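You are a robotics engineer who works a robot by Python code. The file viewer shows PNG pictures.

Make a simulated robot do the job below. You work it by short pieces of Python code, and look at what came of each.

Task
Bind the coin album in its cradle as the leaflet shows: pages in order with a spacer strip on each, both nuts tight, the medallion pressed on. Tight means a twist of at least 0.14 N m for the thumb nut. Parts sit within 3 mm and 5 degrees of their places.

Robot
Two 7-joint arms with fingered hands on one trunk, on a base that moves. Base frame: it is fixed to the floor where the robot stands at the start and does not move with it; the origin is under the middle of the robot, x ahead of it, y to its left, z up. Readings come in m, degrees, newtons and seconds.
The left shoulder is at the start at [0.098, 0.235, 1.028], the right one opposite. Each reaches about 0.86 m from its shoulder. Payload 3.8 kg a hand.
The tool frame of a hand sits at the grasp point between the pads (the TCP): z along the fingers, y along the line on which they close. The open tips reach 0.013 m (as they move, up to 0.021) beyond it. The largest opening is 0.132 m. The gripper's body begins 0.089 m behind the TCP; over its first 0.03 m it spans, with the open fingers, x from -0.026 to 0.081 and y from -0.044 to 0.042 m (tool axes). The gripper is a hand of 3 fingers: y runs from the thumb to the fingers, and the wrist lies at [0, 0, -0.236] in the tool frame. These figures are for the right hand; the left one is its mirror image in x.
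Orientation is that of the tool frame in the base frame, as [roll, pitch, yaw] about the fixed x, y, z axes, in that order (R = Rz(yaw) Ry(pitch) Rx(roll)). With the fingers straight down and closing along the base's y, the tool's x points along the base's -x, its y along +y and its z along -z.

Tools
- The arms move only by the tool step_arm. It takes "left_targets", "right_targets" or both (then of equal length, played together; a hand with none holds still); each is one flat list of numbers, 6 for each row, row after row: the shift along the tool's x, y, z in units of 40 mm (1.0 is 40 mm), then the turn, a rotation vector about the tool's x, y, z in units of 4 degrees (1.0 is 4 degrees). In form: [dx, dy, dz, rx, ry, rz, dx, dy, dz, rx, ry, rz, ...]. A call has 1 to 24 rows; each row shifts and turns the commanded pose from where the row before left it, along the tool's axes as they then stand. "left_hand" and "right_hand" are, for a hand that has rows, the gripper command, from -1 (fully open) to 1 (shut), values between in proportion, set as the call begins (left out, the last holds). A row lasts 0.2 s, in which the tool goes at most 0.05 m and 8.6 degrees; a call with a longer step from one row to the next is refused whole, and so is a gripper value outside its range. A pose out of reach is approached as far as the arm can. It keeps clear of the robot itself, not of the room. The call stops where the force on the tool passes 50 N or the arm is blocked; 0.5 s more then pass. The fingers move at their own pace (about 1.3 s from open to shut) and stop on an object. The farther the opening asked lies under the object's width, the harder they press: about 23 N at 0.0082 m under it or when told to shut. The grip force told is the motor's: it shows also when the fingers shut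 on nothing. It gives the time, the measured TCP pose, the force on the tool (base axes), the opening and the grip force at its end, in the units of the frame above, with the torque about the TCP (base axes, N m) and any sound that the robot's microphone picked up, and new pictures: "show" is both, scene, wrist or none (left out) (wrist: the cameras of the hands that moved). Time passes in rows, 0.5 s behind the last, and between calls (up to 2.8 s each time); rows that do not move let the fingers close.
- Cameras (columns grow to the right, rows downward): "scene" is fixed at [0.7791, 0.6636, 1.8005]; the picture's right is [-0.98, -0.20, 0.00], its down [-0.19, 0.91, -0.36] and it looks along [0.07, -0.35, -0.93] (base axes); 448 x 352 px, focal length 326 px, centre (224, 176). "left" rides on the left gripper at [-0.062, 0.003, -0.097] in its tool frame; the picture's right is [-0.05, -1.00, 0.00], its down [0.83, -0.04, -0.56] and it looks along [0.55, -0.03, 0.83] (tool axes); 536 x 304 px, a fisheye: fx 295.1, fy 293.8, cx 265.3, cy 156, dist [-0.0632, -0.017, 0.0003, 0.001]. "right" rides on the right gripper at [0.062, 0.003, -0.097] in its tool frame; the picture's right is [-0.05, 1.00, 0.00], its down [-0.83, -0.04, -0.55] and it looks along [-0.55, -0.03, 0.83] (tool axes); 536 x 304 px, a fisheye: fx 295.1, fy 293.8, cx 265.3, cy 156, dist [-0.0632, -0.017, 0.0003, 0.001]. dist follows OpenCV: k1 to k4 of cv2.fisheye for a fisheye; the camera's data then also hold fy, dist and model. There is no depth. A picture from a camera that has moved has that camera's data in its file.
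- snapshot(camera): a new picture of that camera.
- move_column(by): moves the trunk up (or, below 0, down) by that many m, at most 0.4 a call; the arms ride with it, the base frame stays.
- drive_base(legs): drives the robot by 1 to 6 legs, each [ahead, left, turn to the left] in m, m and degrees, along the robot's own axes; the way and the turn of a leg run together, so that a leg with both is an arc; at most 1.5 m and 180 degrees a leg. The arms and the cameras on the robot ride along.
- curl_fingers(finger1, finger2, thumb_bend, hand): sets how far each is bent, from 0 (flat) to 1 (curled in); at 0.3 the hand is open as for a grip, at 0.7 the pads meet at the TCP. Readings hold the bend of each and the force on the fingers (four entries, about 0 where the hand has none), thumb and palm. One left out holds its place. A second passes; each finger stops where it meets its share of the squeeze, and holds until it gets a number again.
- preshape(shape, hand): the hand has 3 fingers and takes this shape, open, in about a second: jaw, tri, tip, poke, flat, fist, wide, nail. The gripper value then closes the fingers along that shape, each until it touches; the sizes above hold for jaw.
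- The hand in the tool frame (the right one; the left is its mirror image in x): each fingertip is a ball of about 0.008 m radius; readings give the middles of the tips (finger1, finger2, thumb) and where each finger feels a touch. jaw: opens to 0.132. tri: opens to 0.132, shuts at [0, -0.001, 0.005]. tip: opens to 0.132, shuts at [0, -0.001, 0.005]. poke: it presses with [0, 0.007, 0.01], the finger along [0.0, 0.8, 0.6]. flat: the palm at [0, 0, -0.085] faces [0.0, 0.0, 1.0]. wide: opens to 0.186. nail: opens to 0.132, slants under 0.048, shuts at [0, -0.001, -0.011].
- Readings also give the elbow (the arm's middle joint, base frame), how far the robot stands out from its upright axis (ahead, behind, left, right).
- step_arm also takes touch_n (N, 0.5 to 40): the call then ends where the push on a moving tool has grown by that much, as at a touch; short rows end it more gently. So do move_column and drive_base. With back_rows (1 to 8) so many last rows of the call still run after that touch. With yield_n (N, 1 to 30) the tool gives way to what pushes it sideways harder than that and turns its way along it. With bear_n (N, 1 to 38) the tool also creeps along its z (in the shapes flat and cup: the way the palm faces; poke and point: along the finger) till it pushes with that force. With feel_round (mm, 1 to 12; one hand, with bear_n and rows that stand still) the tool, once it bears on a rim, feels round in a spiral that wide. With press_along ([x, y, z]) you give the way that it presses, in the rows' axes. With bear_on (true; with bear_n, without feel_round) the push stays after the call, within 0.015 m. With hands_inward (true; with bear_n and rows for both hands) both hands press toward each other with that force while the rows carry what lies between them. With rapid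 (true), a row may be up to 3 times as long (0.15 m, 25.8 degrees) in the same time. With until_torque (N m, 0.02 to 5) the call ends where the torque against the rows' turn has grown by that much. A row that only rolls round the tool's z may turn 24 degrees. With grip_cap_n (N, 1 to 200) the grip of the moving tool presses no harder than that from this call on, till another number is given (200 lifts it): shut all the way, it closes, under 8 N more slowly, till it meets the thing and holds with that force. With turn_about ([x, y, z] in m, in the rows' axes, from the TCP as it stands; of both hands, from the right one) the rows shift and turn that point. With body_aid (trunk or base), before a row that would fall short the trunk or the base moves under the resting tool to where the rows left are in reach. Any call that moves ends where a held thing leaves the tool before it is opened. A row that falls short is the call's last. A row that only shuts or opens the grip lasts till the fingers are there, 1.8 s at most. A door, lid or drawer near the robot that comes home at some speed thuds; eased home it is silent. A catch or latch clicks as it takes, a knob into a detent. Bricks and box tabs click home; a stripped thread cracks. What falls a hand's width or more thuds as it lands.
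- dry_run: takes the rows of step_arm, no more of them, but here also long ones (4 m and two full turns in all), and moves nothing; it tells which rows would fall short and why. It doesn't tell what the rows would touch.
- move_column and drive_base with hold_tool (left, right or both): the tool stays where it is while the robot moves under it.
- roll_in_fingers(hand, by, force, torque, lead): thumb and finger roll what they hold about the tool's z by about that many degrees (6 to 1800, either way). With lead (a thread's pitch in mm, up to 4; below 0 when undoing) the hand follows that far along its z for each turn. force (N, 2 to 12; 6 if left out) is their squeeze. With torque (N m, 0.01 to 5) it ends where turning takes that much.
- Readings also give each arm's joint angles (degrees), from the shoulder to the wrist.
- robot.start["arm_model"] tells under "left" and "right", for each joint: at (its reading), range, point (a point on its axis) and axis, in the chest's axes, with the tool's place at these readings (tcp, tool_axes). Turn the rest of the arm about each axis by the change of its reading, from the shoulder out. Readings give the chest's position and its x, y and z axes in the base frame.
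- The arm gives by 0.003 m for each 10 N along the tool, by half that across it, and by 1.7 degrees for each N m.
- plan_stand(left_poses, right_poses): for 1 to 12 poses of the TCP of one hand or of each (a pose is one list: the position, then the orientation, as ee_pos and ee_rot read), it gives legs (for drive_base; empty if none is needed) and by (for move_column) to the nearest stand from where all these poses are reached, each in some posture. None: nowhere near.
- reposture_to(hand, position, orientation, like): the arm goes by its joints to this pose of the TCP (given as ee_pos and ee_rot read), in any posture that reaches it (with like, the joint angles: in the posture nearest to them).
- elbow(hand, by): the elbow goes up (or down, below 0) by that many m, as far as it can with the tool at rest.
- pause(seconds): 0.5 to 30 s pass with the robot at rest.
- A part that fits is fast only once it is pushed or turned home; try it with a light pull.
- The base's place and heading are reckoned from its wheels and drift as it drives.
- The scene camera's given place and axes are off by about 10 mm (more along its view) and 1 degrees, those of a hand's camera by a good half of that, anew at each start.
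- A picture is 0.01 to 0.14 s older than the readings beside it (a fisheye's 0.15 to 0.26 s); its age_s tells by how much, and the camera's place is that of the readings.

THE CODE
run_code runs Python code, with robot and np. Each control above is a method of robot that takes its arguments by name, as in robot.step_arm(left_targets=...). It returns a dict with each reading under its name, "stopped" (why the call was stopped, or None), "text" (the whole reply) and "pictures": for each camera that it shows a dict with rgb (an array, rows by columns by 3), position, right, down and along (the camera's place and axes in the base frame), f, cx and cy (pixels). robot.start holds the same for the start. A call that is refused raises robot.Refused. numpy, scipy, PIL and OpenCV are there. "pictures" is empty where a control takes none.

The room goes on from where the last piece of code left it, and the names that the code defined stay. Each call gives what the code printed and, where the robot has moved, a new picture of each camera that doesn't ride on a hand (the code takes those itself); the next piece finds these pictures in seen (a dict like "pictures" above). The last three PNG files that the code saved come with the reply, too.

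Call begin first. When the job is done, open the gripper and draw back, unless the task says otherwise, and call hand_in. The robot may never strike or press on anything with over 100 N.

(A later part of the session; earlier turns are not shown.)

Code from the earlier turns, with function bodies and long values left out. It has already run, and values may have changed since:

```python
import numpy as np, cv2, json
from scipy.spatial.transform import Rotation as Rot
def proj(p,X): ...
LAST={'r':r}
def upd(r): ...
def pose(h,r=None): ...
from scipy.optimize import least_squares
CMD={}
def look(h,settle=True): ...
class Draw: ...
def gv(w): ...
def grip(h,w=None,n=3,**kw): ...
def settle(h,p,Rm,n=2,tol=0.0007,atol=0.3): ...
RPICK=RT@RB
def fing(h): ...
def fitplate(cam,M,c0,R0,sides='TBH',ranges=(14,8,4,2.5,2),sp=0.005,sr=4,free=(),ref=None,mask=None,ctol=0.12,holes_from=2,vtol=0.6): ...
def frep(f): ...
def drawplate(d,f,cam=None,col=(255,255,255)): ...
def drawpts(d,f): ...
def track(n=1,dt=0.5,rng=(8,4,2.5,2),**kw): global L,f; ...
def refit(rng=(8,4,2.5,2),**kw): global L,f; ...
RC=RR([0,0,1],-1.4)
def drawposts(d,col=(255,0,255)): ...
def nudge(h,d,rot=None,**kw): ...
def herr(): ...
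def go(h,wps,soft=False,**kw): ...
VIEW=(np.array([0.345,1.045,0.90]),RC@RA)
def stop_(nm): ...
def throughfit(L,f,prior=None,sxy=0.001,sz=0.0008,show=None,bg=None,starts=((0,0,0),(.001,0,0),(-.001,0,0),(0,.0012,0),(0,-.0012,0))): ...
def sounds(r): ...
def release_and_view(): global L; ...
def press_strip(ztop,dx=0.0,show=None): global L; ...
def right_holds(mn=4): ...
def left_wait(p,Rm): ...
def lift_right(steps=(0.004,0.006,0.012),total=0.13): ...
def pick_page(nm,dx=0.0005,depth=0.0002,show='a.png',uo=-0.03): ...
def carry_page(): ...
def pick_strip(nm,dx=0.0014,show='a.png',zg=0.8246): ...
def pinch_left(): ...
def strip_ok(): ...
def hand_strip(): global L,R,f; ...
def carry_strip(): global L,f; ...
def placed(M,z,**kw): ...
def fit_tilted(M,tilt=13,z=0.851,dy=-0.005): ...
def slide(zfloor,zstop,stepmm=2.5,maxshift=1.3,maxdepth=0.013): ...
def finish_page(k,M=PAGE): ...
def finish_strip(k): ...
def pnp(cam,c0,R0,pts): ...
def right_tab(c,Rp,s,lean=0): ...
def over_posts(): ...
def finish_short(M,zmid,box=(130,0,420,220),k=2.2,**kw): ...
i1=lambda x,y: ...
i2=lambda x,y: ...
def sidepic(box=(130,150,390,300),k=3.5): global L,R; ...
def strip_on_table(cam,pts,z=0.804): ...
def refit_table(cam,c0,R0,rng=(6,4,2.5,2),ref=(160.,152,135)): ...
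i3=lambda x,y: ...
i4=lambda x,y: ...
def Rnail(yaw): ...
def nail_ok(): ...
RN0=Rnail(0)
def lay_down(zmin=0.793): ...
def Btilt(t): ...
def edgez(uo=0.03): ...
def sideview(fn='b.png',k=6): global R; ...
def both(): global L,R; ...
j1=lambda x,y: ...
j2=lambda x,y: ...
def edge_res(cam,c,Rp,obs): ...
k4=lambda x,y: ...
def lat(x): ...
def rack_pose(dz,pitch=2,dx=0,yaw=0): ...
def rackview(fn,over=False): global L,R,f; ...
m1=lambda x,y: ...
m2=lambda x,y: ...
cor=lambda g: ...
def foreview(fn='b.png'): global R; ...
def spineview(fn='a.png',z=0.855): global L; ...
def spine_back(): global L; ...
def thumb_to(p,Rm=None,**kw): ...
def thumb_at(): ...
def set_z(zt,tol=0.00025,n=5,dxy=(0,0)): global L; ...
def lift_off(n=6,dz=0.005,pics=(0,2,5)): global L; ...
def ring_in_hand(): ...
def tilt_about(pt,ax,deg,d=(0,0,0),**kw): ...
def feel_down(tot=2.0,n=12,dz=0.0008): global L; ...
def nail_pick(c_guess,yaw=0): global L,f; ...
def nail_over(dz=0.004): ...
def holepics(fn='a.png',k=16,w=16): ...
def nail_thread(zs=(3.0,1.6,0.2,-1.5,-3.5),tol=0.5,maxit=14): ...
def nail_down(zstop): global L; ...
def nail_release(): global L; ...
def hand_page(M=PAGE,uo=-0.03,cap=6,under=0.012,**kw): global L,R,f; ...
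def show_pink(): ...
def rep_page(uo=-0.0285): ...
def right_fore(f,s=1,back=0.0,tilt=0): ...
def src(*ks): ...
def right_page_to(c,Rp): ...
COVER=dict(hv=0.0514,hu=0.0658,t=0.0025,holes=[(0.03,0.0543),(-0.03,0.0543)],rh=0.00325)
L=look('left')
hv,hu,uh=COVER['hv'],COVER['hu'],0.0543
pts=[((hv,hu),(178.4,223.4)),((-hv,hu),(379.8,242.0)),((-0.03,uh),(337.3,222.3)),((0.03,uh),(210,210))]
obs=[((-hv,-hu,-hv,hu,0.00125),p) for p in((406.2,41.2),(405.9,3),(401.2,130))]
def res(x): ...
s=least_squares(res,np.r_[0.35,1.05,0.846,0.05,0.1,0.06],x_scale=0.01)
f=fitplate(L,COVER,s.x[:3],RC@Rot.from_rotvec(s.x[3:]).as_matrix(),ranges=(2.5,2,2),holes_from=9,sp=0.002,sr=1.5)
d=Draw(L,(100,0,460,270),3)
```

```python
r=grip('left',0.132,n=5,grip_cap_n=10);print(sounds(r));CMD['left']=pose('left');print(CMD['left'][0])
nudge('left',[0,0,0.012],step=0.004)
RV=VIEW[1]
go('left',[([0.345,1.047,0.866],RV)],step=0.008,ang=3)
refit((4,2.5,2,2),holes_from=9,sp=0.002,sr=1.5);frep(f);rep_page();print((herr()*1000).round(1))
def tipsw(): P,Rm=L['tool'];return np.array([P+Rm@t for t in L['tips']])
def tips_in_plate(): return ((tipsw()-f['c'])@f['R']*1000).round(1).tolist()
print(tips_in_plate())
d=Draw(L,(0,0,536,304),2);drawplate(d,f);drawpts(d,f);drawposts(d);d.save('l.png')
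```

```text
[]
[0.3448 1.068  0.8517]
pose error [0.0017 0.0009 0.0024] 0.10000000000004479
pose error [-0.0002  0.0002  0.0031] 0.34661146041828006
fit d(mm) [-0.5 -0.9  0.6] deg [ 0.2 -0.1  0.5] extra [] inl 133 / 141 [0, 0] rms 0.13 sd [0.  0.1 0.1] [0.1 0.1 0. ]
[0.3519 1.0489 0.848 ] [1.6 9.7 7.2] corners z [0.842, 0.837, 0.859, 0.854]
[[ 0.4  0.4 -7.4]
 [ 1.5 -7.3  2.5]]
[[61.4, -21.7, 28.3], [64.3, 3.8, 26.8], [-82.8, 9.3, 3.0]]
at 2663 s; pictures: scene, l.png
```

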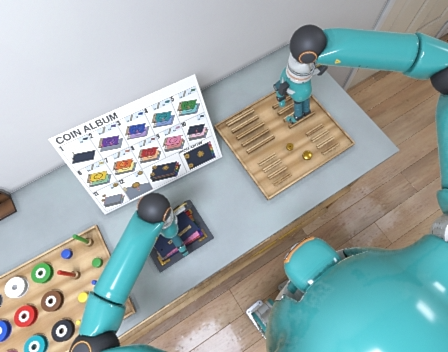

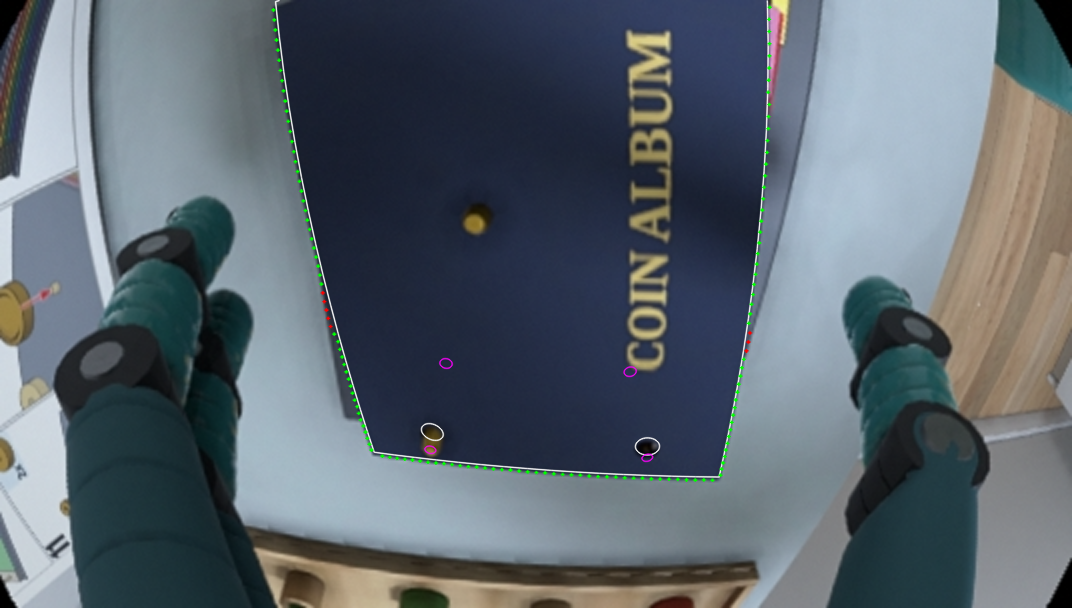

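```python
CMD['left']=L['tool'];go('left',[([0.346,1.041,0.853],RV)],step=0.005,touch_n=2,check=False);L=settle('left',[0.345,1.041,0.8445],RV,n=2)
def cstate():
    refit((5,3,2,2),holes_from=9,sp=0.003,sr=2);print('tcp',L['tool'][0],'rot',np.degrees(Rot.from_matrix(RC.T@f['R']).as_rotvec()).round(1),'herr',(herr()*1000).round(1).tolist(),'tip1',tips_in_plate()[0],f['n'],LAST['r']['left_finger forces'][:2])
cstate()
for i in range(3):
    nudge('left',[-0.003,0,0],step=0.0015);cstate()
d=Draw(L,(0,0,536,304),2);drawplate(d,f);drawpts(d,f);drawposts(d);d.save('l.png');holepics(k=12)
```

```text
tcp [0.3437 1.042  0.8446] rot [1.5 9.7 7.3] herr [[-0.7, 1.2, -7.8], [0.4, -6.5, 2.2]] tip1 [64.6, -29.0, 3.3] 136 [0.1, 0.1]
pose error [ 0.0033  0.0002 -0.0009] 0.13225643419831118
tcp [0.3435 1.0423 0.8437] rot [1.5 9.7 7.4] herr [[0.3, 0.5, -8.7], [1.4, -7.3, 1.3]] tip1 [63.5, -27.8, 3.1] 137 [0.0, 0.0]
tcp [0.3403 1.0418 0.845 ] rot [2.1 8.5 7. ] herr [[1.1, 0.1, -6.3], [2.1, -7.4, 2.4]] tip1 [60.1, -27.5, 1.7] 137 [0.0, 0.0]
tcp [0.3366 1.0417 0.8441] rot [4.5 4.4 5.7] herr [[-0.3, -0.8, -3.2], [0.0, -7.0, 1.2]] tip1 [59.8, -26.2, -1.7] 132 [0.0, 0.0]
at 2671 s; pictures: scene, l.png, a.png
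```

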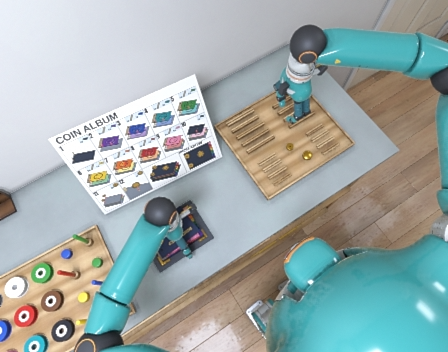

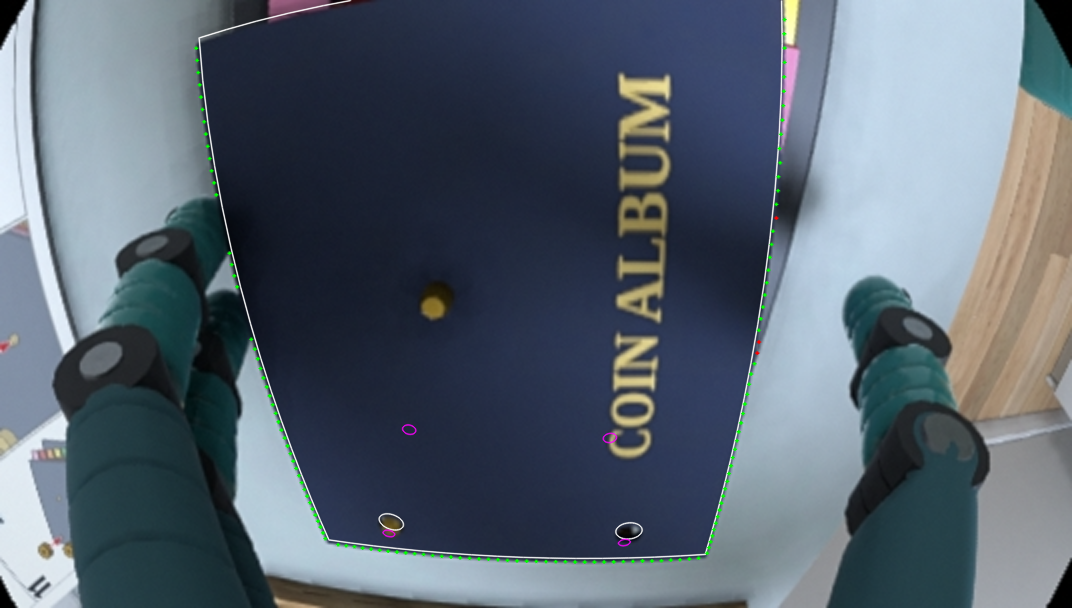

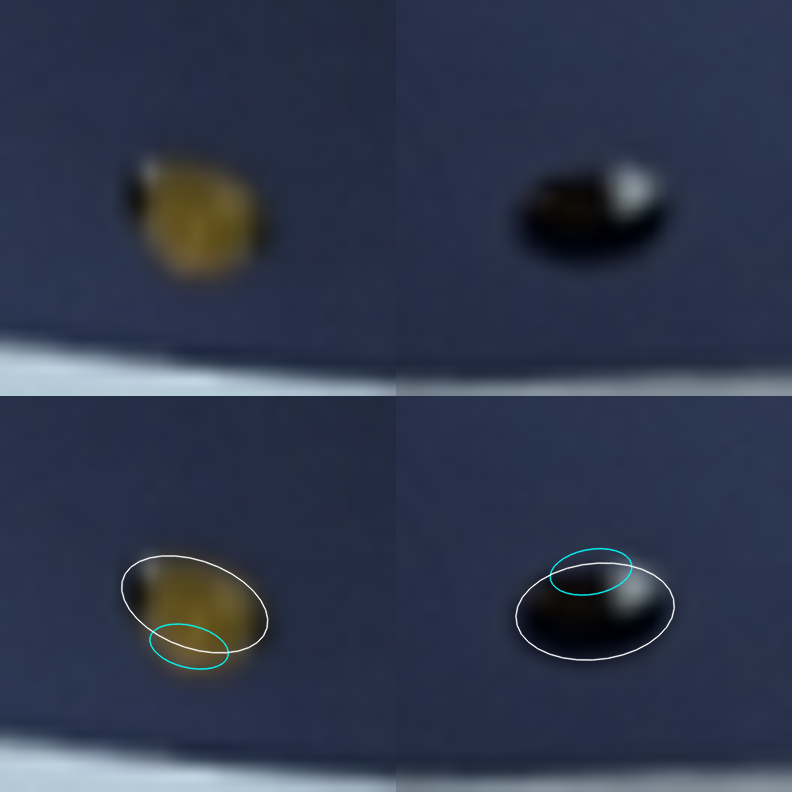

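```python
CMD['left']=L['tool'];nudge('left',[0.003,0,0],step=0.0015);cstate()
CMD['left']=L['tool'];nudge('left',[0,0.012,0.016],step=0.004);cstate();rep_page();print(tips_in_plate())
d=Draw(L,(0,0,536,304),2);drawplate(d,f);drawpts(d,f);drawposts(d);d.save('l.png');holepics(k=12)
```

```text
tcp [0.339  1.0419 0.8441] rot [5.  3.7 5.6] herr [[-0.3, -0.4, -2.6], [0.0, -6.4, 1.1]] tip1 [62.3, -26.6, -1.9] 141 [0.0, 0.0]
tcp [0.3398 1.0542 0.8604] rot [5.  3.8 5.6] herr [[-0.2, -0.5, -2.3], [0.1, -6.6, 1.4]] tip1 [62.9, -12.9, 13.1] 132 [0.0, 0.0]
[0.3493 1.0488 0.8472] [5.  3.8 5.6] corners z [0.8499, 0.838, 0.8563, 0.8444]
[[62.9, -12.9, 13.1], [65.0, 12.6, 9.9], [-83.9, 14.2, 2.9]]
at 2675 s; pictures: scene, l.png, a.png
```

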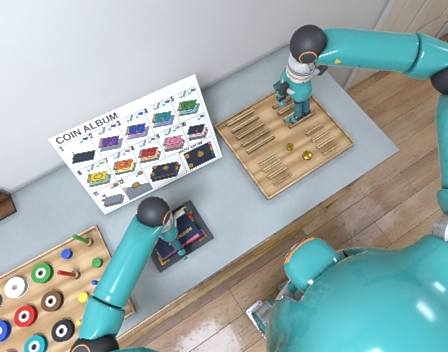

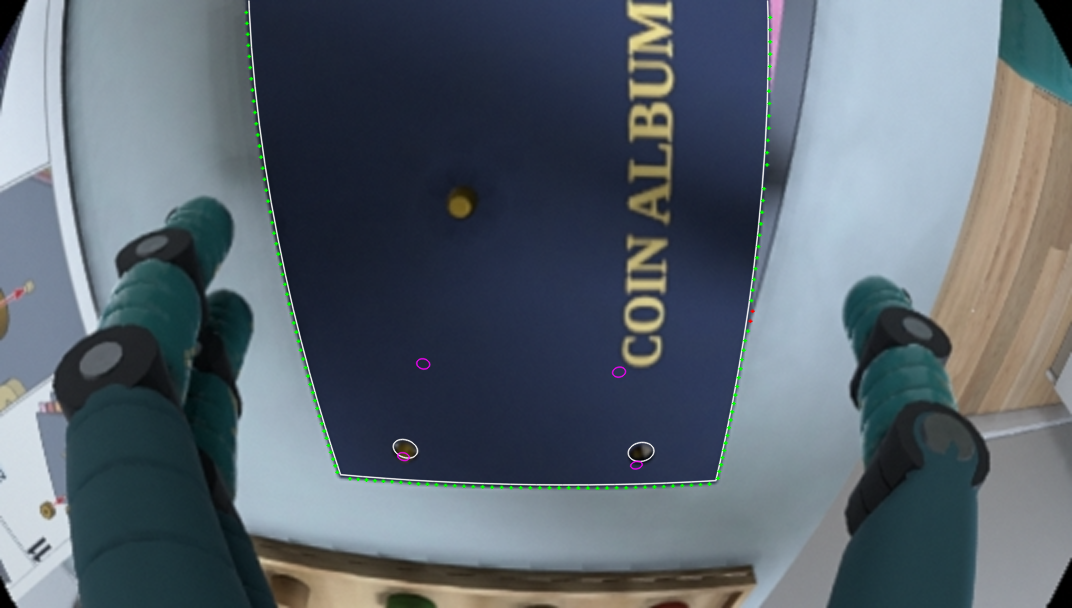

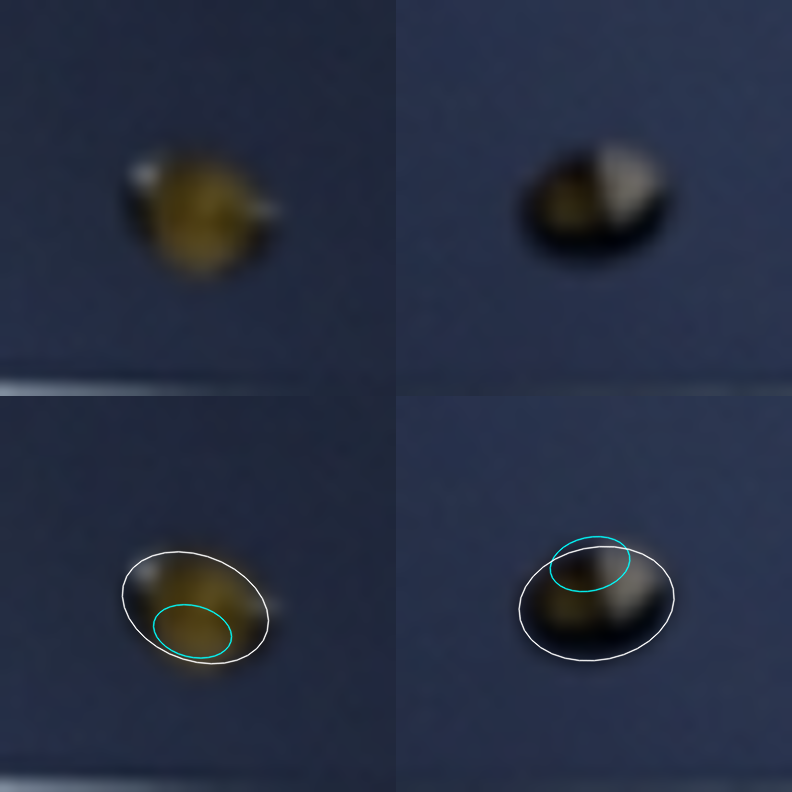

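```python
CMD['left']=L['tool'];go('left',[([0.3345,1.054,0.8575],RV)],step=0.002,check=False);cstate()
CMD['left']=L['tool'];go('left',[([0.3335,1.054,0.8525],RV)],step=0.0015,check=False);cstate()
for i in range(2):
    nudge('left',[-0.002,0,0],step=0.001);cstate()
print(tips_in_plate())
d=Draw(L,(0,0,536,304),2);drawplate(d,f);drawpts(d,f);drawposts(d);d.save('l.png');holepics(k=12)
```

```text
tcp [0.3351 1.0538 0.8575] rot [4.9 3.8 5.6] herr [[0.5, -0.6, -2.2], [0.7, -6.6, 1.5]] tip1 [57.8, -13.2, 9.9] 133 [0.0, 0.0]
tcp [0.3319 1.0546 0.8521] rot [3.4 6.2 5.7] herr [[-1.1, 0.1, -5.1], [-0.6, -6.0, 1.2]] tip1 [56.2, -12.7, 7.1] 132 [0.0, 0.0]
tcp [0.3306 1.0521 0.8519] rot [2.3 8.1 5.8] herr [[-0.7, -1.5, -7.2], [0.1, -7.7, 1.0]] tip1 [54.0, -13.4, 8.5] 128 [0.0, 0.0]
tcp [0.3274 1.0541 0.8533] rot [2.  8.9 5.8] herr [[-1.0, -0.2, -7.1], [-0.1, -6.4, 2.0]] tip1 [50.9, -12.5, 9.2] 124 [0.0, 0.0]
[[50.9, -12.5, 9.2], [52.9, 13.1, 7.4], [-94.6, 13.8, -13.9]]
at 2681 s; pictures: scene, l.png, a.png
```

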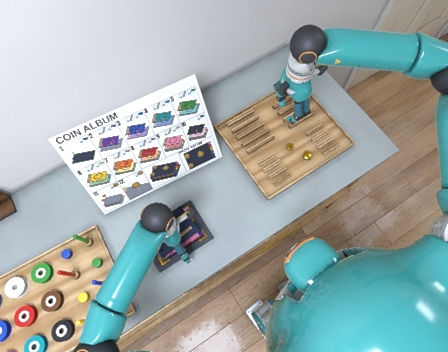

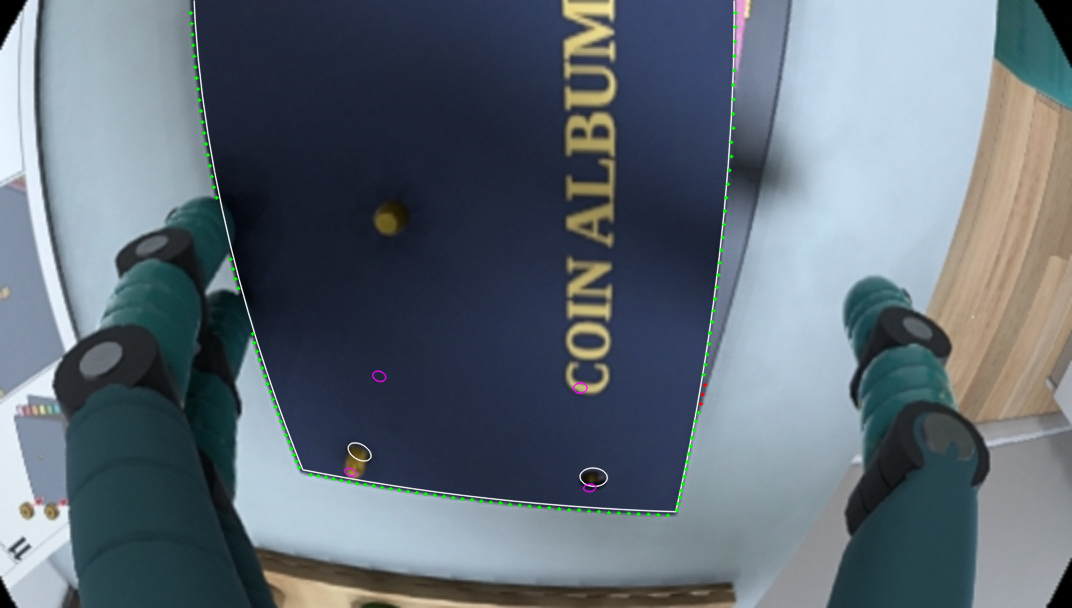

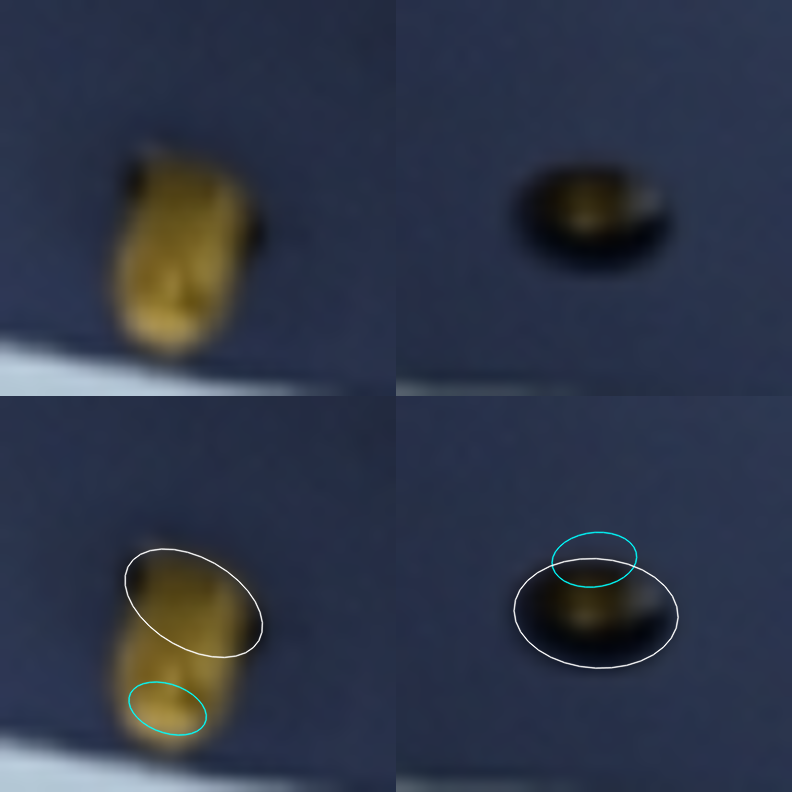

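```python
CMD['left']=L['tool'];go('left',[([0.3325,1.054,0.8517],RV),([0.3352,1.054,0.8482],RV)],step=0.0015,check=False);cstate();print(tips_in_plate())
if abs(L['tool'][0][2]-0.8482)>0.0007: set_z(0.8482);cstate()
for i in range(2):
    nudge('left',[-0.002,0,0],step=0.001);cstate()
print(tips_in_plate())
d=Draw(L,(0,0,536,304),2);drawplate(d,f);drawpts(d,f);drawposts(d);d.save('l.png');holepics(k=12)
```

```text
tcp [0.3367 1.0534 0.8476] rot [3.6 6.  5.6] herr [[0.5, -0.5, -4.7], [1.0, -6.6, 1.4]] tip1 [59.8, -14.3, 2.1] 134 [0.0, 0.0]
[[59.8, -14.3, 2.1], [61.9, 11.2, -0.6], [-86.6, 12.5, -13.2]]
tcp [0.3344 1.0534 0.8476] rot [3.8 5.6 5.2] herr [[-0.4, -0.5, -4.3], [-0.0, -6.1, 1.4]] tip1 [59.0, -13.9, 1.6] 130 [0.0, 0.0]
tcp [0.3317 1.0548 0.848 ] rot [4.2 5.  3.9] herr [[-0.9, 0.5, -3.2], [-0.7, -3.8, 1.8]] tip1 [58.5, -12.8, 0.8] 129 [0.0, 0.1]
[[58.5, -12.8, 0.8], [59.9, 11.0, -0.6], [-88.9, 9.4, -11.9]]
at 2686 s; pictures: scene, l.png, a.png
```

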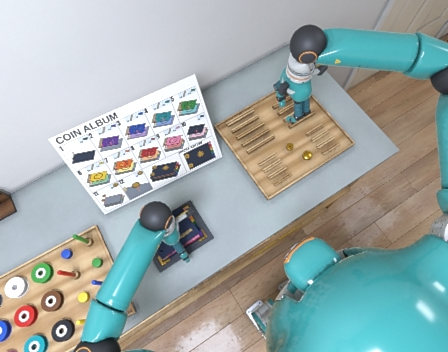

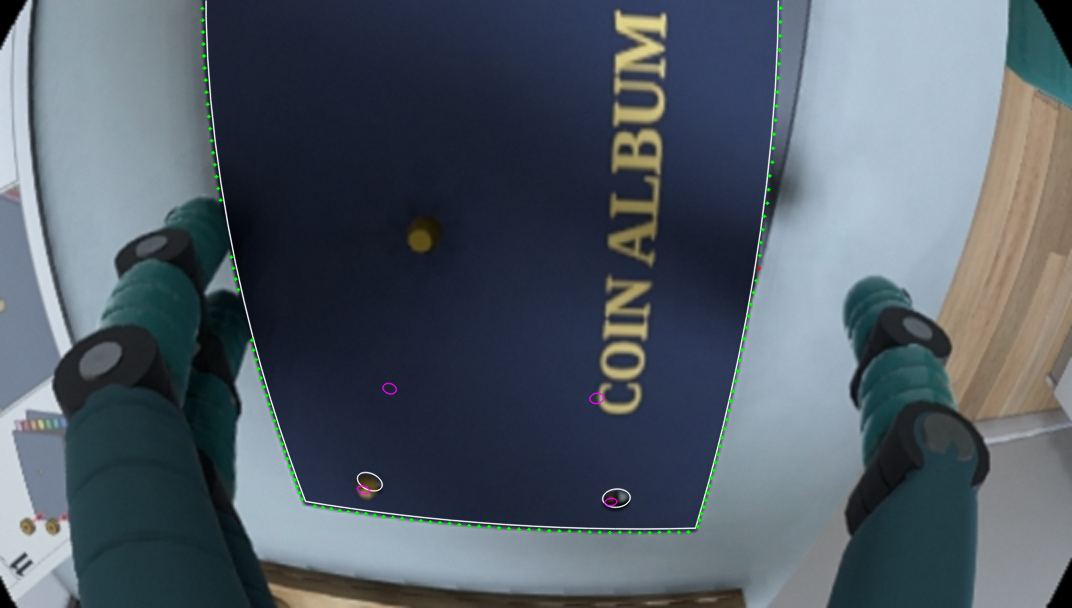

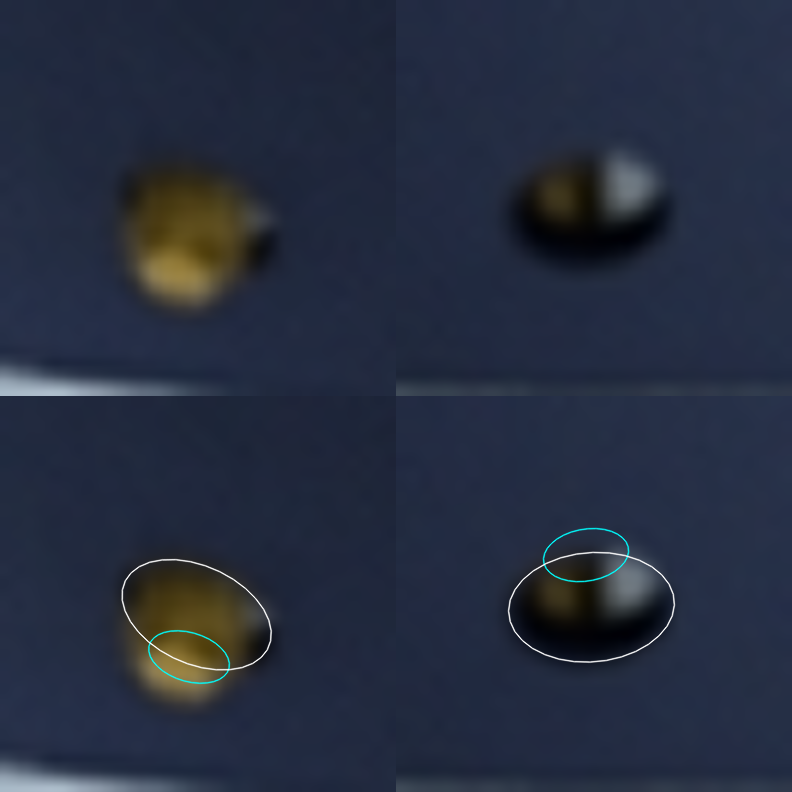

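```python
CMD['left']=L['tool'];t1=tipsw()[0]
tilt_about(t1,[0,0,1],-4,d=(-0.0005,0,0.0008));cstate()
for i in range(4):
    e=herr()*1000
    if e[1,2]<-1.5 or e[0,2]>-1.5 or e[1,1]-e[0,1]>0.8: break
    nudge('left',[-0.0015,0,0],step=0.00075);cstate()
print(tips_in_plate())
d=Draw(L,(0,0,536,304),2);drawplate(d,f);drawpts(d,f);drawposts(d);d.save('l.png');holepics(k=12)
```

```text
tcp [0.332  1.0578 0.8486] rot [ 6.6 -0.   0.9] herr [[-0.6, 0.3, 0.5], [-0.6, -0.6, 0.4]] tip1 [60.5, -13.6, -1.9] 126 [0.0, 0.0]
[[60.5, -13.6, -1.9], [62.2, 10.1, -4.5], [-87.0, 11.6, -3.1]]
at 2687 s; pictures: scene, l.png, a.png
```

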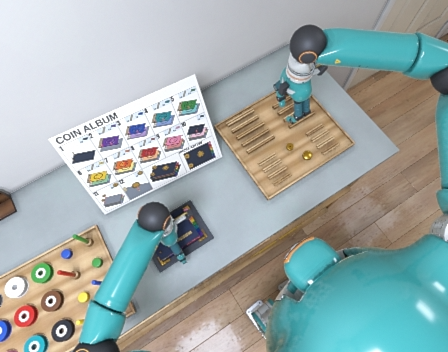

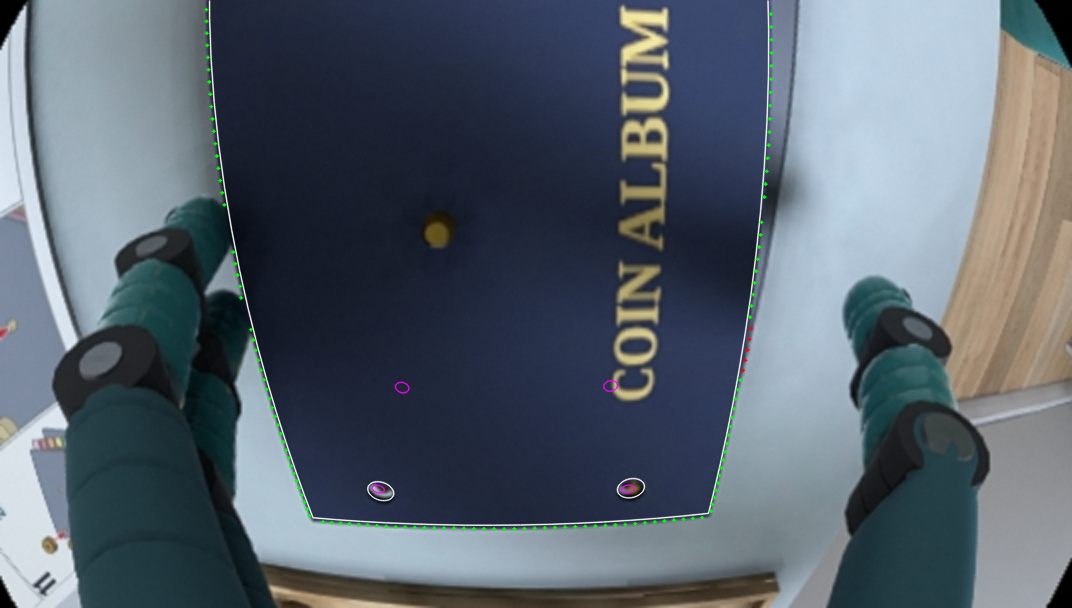

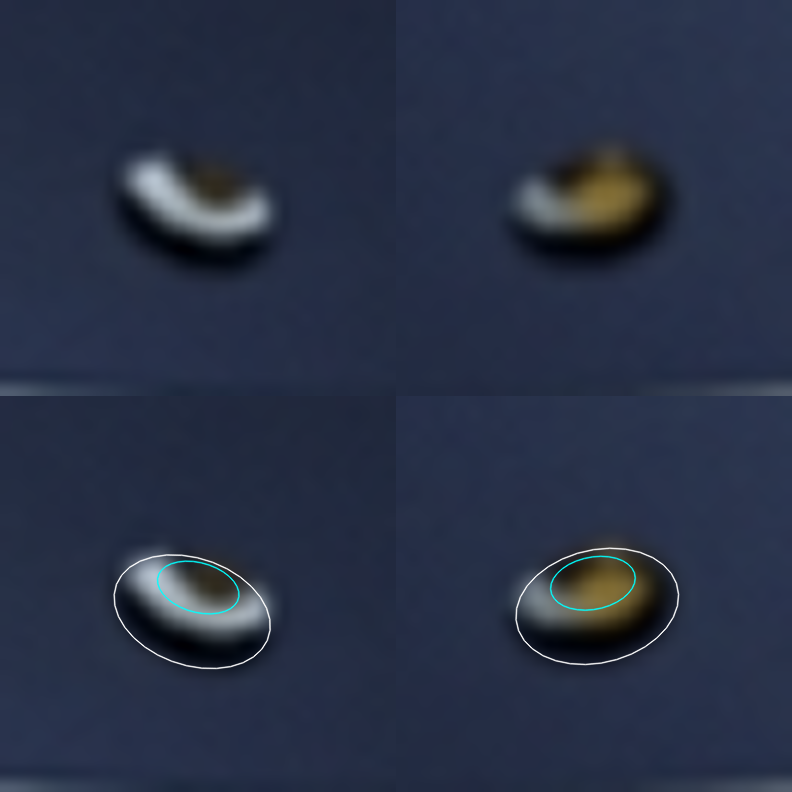

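```python
r=upd(robot.pause(seconds=1.0));print(sounds(r));refit((12,8,4,2,2),holes_from=9,sp=0.006,sr=4);cstate();rep_page()
E,x,sd,c=throughfit(L,f);print((E*1000).round(1).tolist(),(x*1000).round(1),c)
d=Draw(L,(0,0,536,304),2);drawplate(d,f);drawpts(d,f);drawposts(d);d.save('l.png');holepics(k=12)
```

```text
[]
tcp [0.3321 1.0577 0.8486] rot [ 2.6 -0.1  0.6] herr [[-0.5, 0.4, -6.7], [-0.5, -0.3, -6.8]] tip1 [60.8, -12.9, 0.4] 133 [0.0, 0.0]
[0.3443 1.0521 0.8433] [ 2.6 -0.1  0.6] corners z [0.8464, 0.8405, 0.8462, 0.8403]
[[0.1, 0.6, -6.6], [0.1, -0.0, -6.7]] [-1.2  0.2 -0.1 -0.6  0.4  0. ] 389.3532800194271
at 2689 s; pictures: scene, l.png, a.png
```

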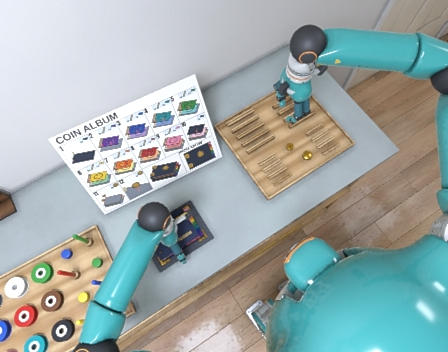

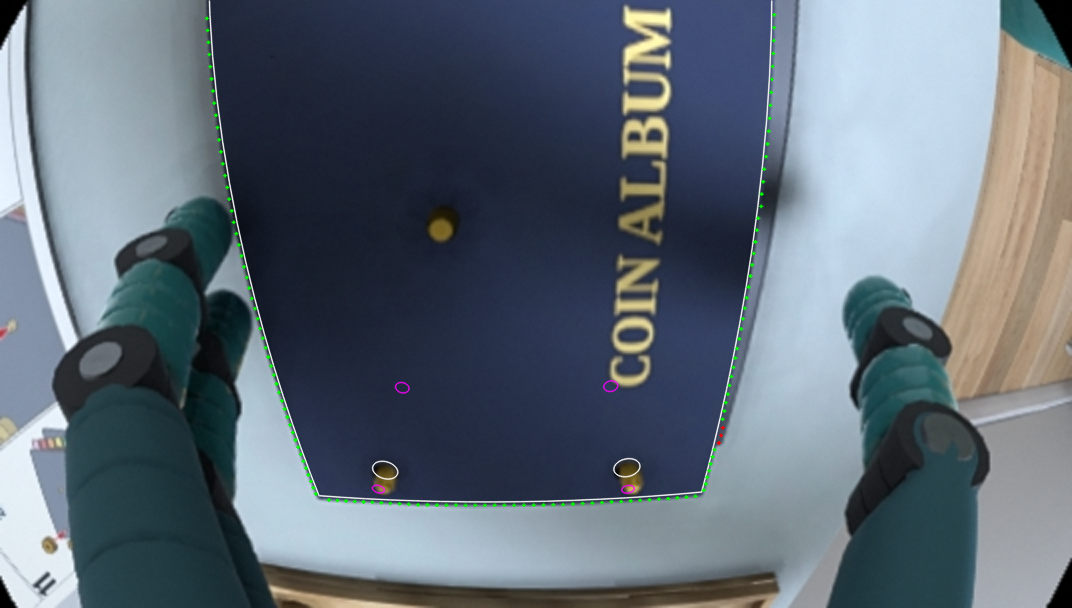

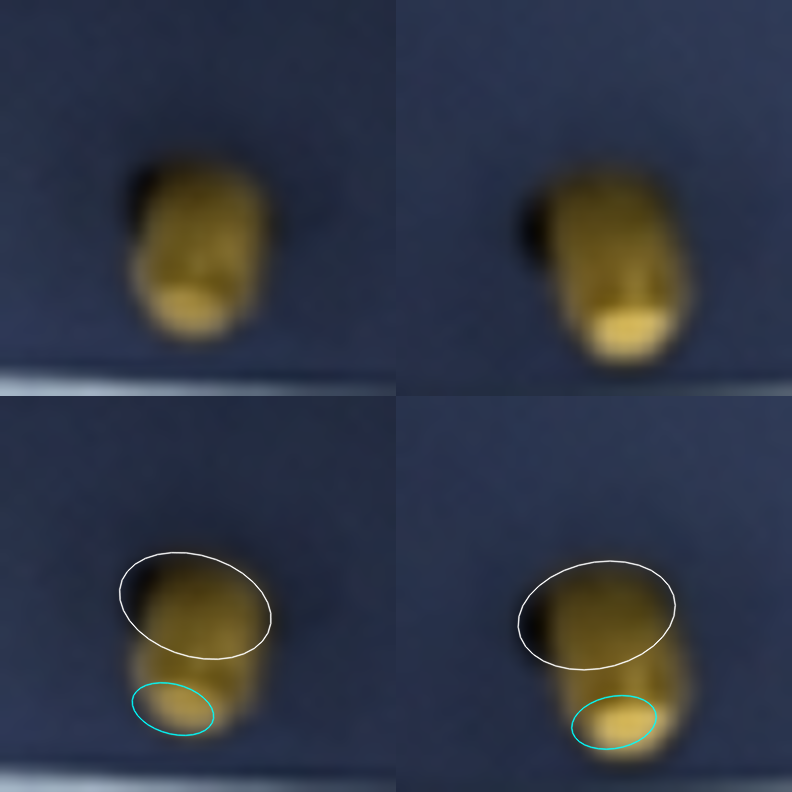

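```python
CMD['left']=L['tool'];nudge('left',[0.008,0,0.002],step=0.003);r=upd(robot.pause(seconds=2));print(sounds(r));nudge('left',[0,0,0.04],step=0.012);go('left',[VIEW]);L=look('left')
g=placed(COVER,0.8402,sides='TBHE');d=Draw(L,(130,0,420,220),3);drawplate(d,g);d.save('l.png');gcover=g
spineview('a.png',z=0.857);Draw(L,(200,35,340,135),7).save('b.png');Vs=L;spine_back()
```

```text
[]
placed: holes [[1.1, 0.9], [1.1, 0.2]] z [0.8466 0.8465] z if on posts [0.8478 0.8468] rot [ 2.4 -0.1  0.6] inl 138 / 141
at 2709 s; pictures: scene, l.png, a.png, b.png
```

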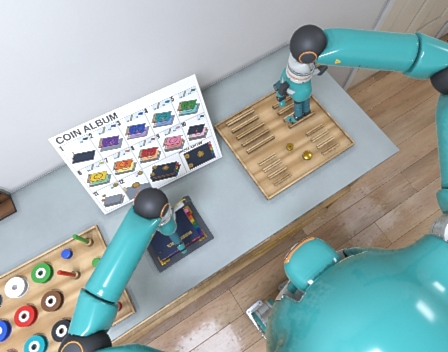

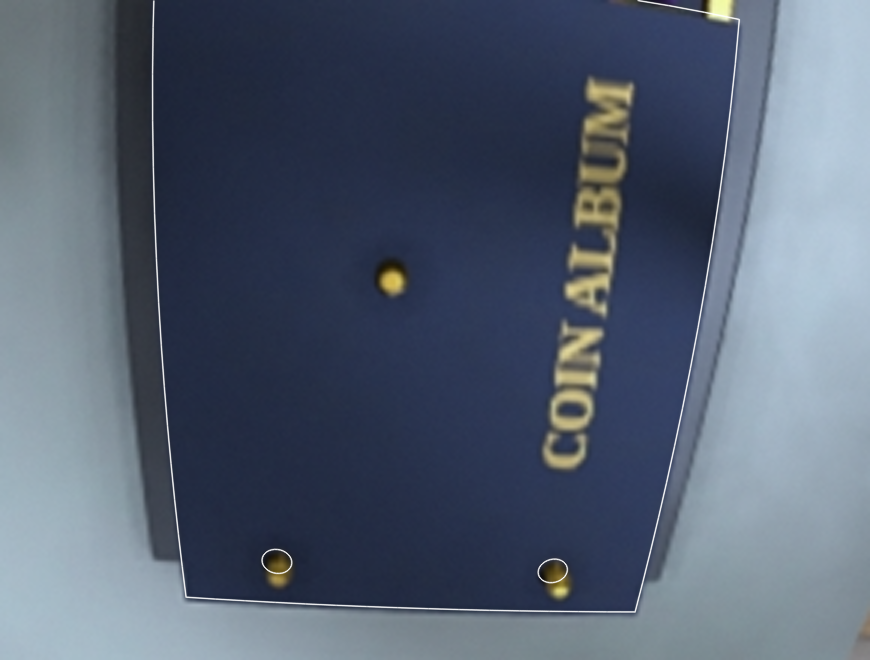

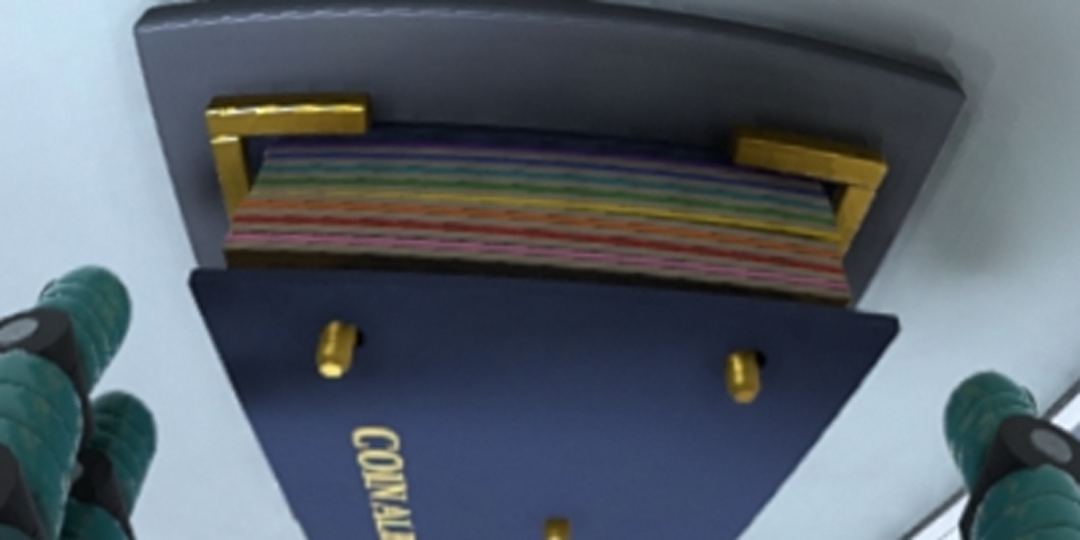

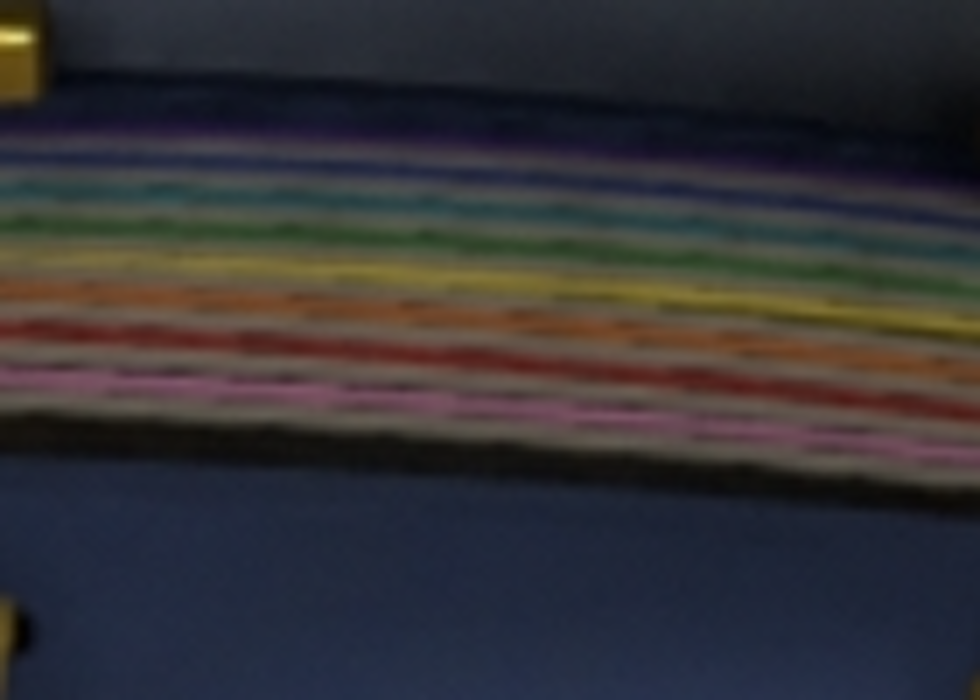

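```python
go('left',[([0.345,1.07,0.91],RN0),([0.3456,1.099,0.875],RN0)],step=0.025,grip=gv(0.004),grip_cap_n=10)
L=settle('left',[0.3456,1.099,0.868],RN0,n=1)
for i in range(8):
    r=nudge('left',[0,0,-0.002],step=0.001,touch_n=2.5,soft=True);L=look('left');ff=LAST['r']['left_finger forces'];print(L['tool'][0],ff,sounds(r))
    if r['stopped'] or ff[0]+ff[1]+ff[4]>1.2 or L['tool'][0][2]<0.8538: break
Draw(L,(100,0,440,304),2.5).save('a.png')
```

```text
[0.3459 1.0982 0.8652] [0.1, 0.0, 0.0, 0.1, 0.0, 0.0] []
[0.3454 1.099  0.8634] [0.0, 0.1, 0.0, 0.1, 0.0, 0.0] []
[0.3453 1.098  0.8612] [0.0, 0.0, 0.1, 0.1, 0.1, 0.0] []
[0.346  1.0971 0.8596] [0.0, 0.1, 0.1, 0.0, 0.0, 0.1] []
[0.3464 1.098  0.8563] [0.0, 0.0, 0.0, 0.1, 0.0, 0.0] []
STOPPED stopped in row 3 (left hand): the force on the tool changed by as much as was asked; the commanded pose now lies on the row's line, as far along as the tool got
[0.3466 1.0979 0.8558] [0.0, 0.0, 0.1, 0.0, 0.9, 0.0] []
at 2724 s; pictures: scene, a.png
```

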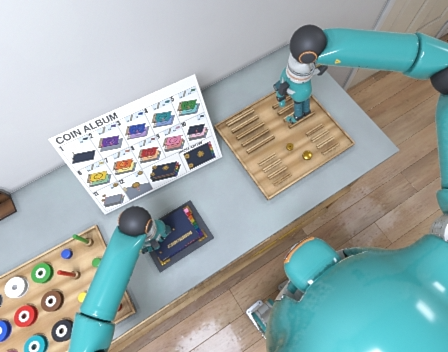

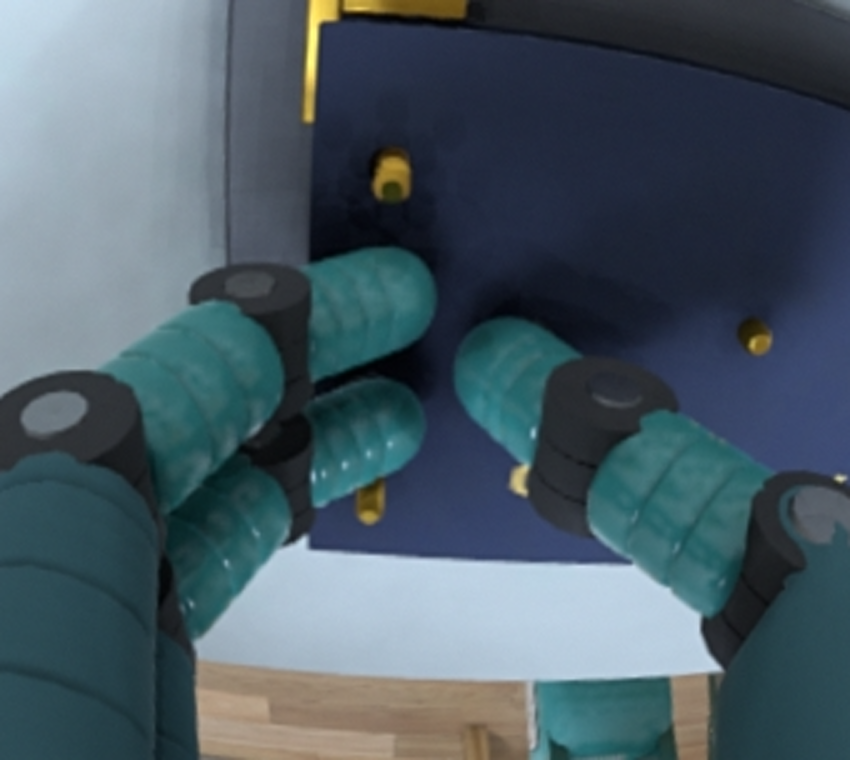

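```python
CMD['left']=L['tool'];nudge('left',[0,0,0.045],step=0.012)
spineview('a.png',z=0.857);Draw(L,(200,35,340,135),7).save('b.png');Vs=L;spine_back()
g=placed(COVER,0.8402,sides='TBHE');d=Draw(L,(130,0,420,220),3);drawplate(d,g);d.save('l.png');gcover=g
```

```text
placed: holes [[0.5, -0.5], [0.5, -0.6]] z [0.841 0.841] z if on posts [0.8404 0.8402] rot [-0.3 -0.1  0.1] inl 132 / 135
at 2738 s; pictures: scene, a.png, b.png, l.png
```

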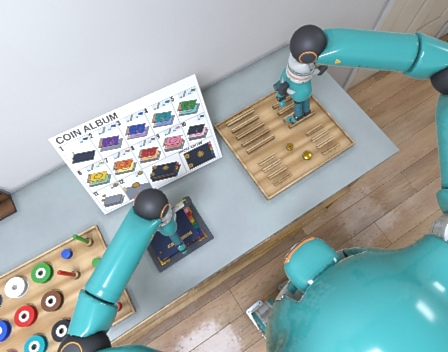

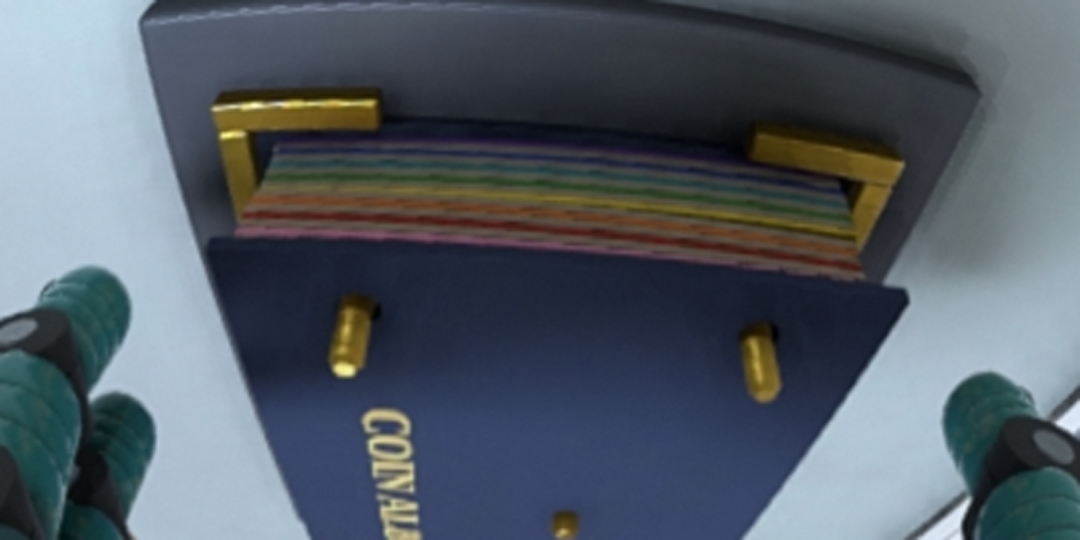

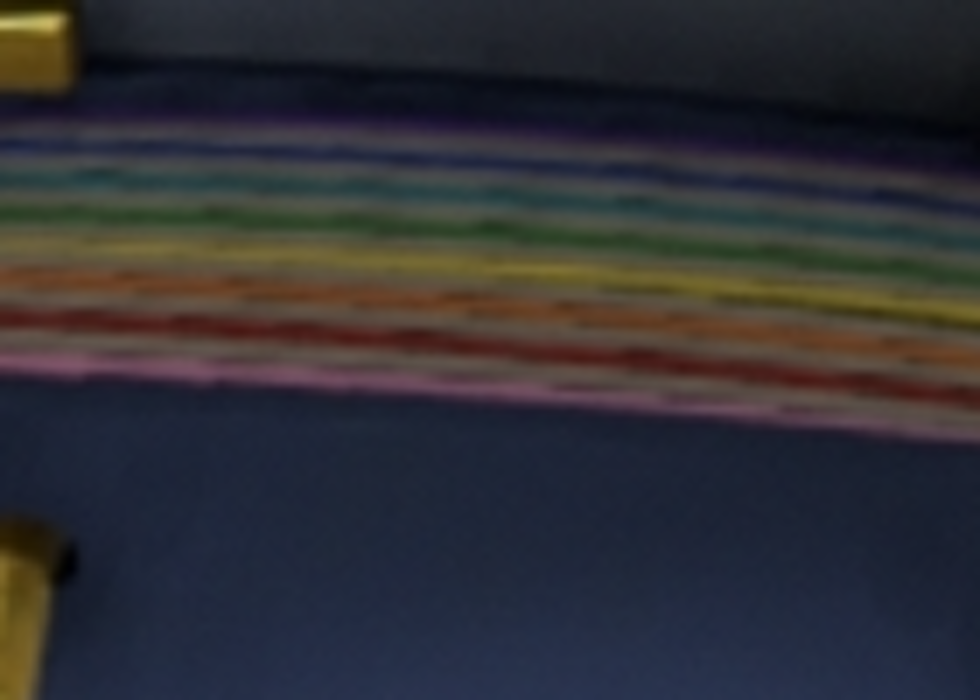

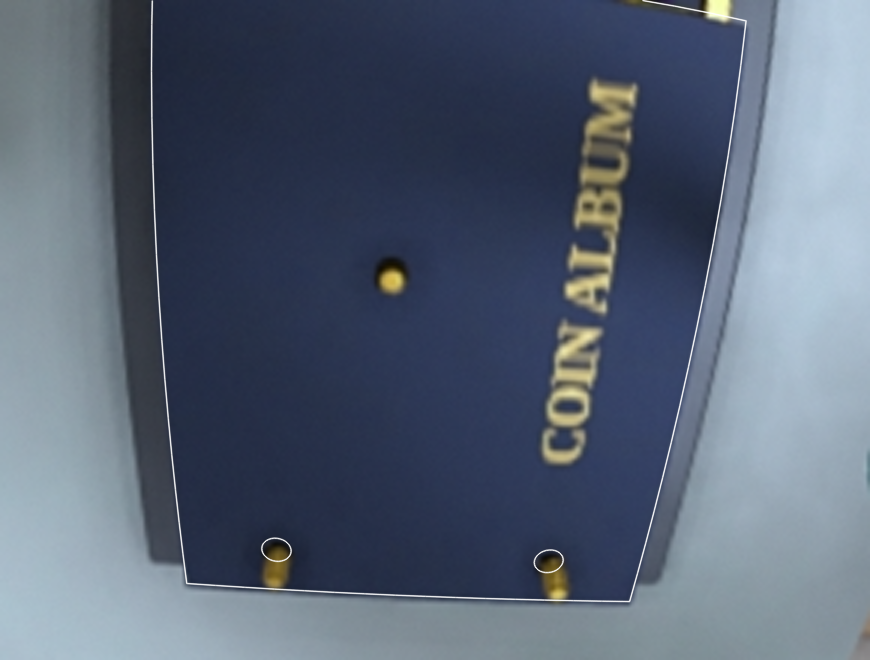

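```python
VN=[]
for p,Rm in (([0.36,0.575,0.90],RPICK),([0.36,0.545,0.86],RPICK),([0.36,0.60,0.86],RPICK)):
    go('right',[(p,Rm)],step=0.025,grip=gv(0.10));VN.append(look('right'))
for v,fn_ in zip(VN,('a.png','b.png','l.png')):
    u=proj(v,np.array([0.35,0.565,0.81])).astype(int);print(u);Draw(v,(max(u[0]-130,0),max(u[1]-75,0),u[0]+130,min(u[1]+75,304)),4).save(fn_)
```

```text
pose error [0.0025 0.0017 0.0025] 0.37430548402300173
pose error [0.0019 0.0019 0.0035] 0.45810496660438005
pose error [0.0016 0.0005 0.0036] 0.4241816863799099
[271  63]
[274 130]
[268  42]
at 2743 s; pictures: scene, a.png, b.png, l.png
```

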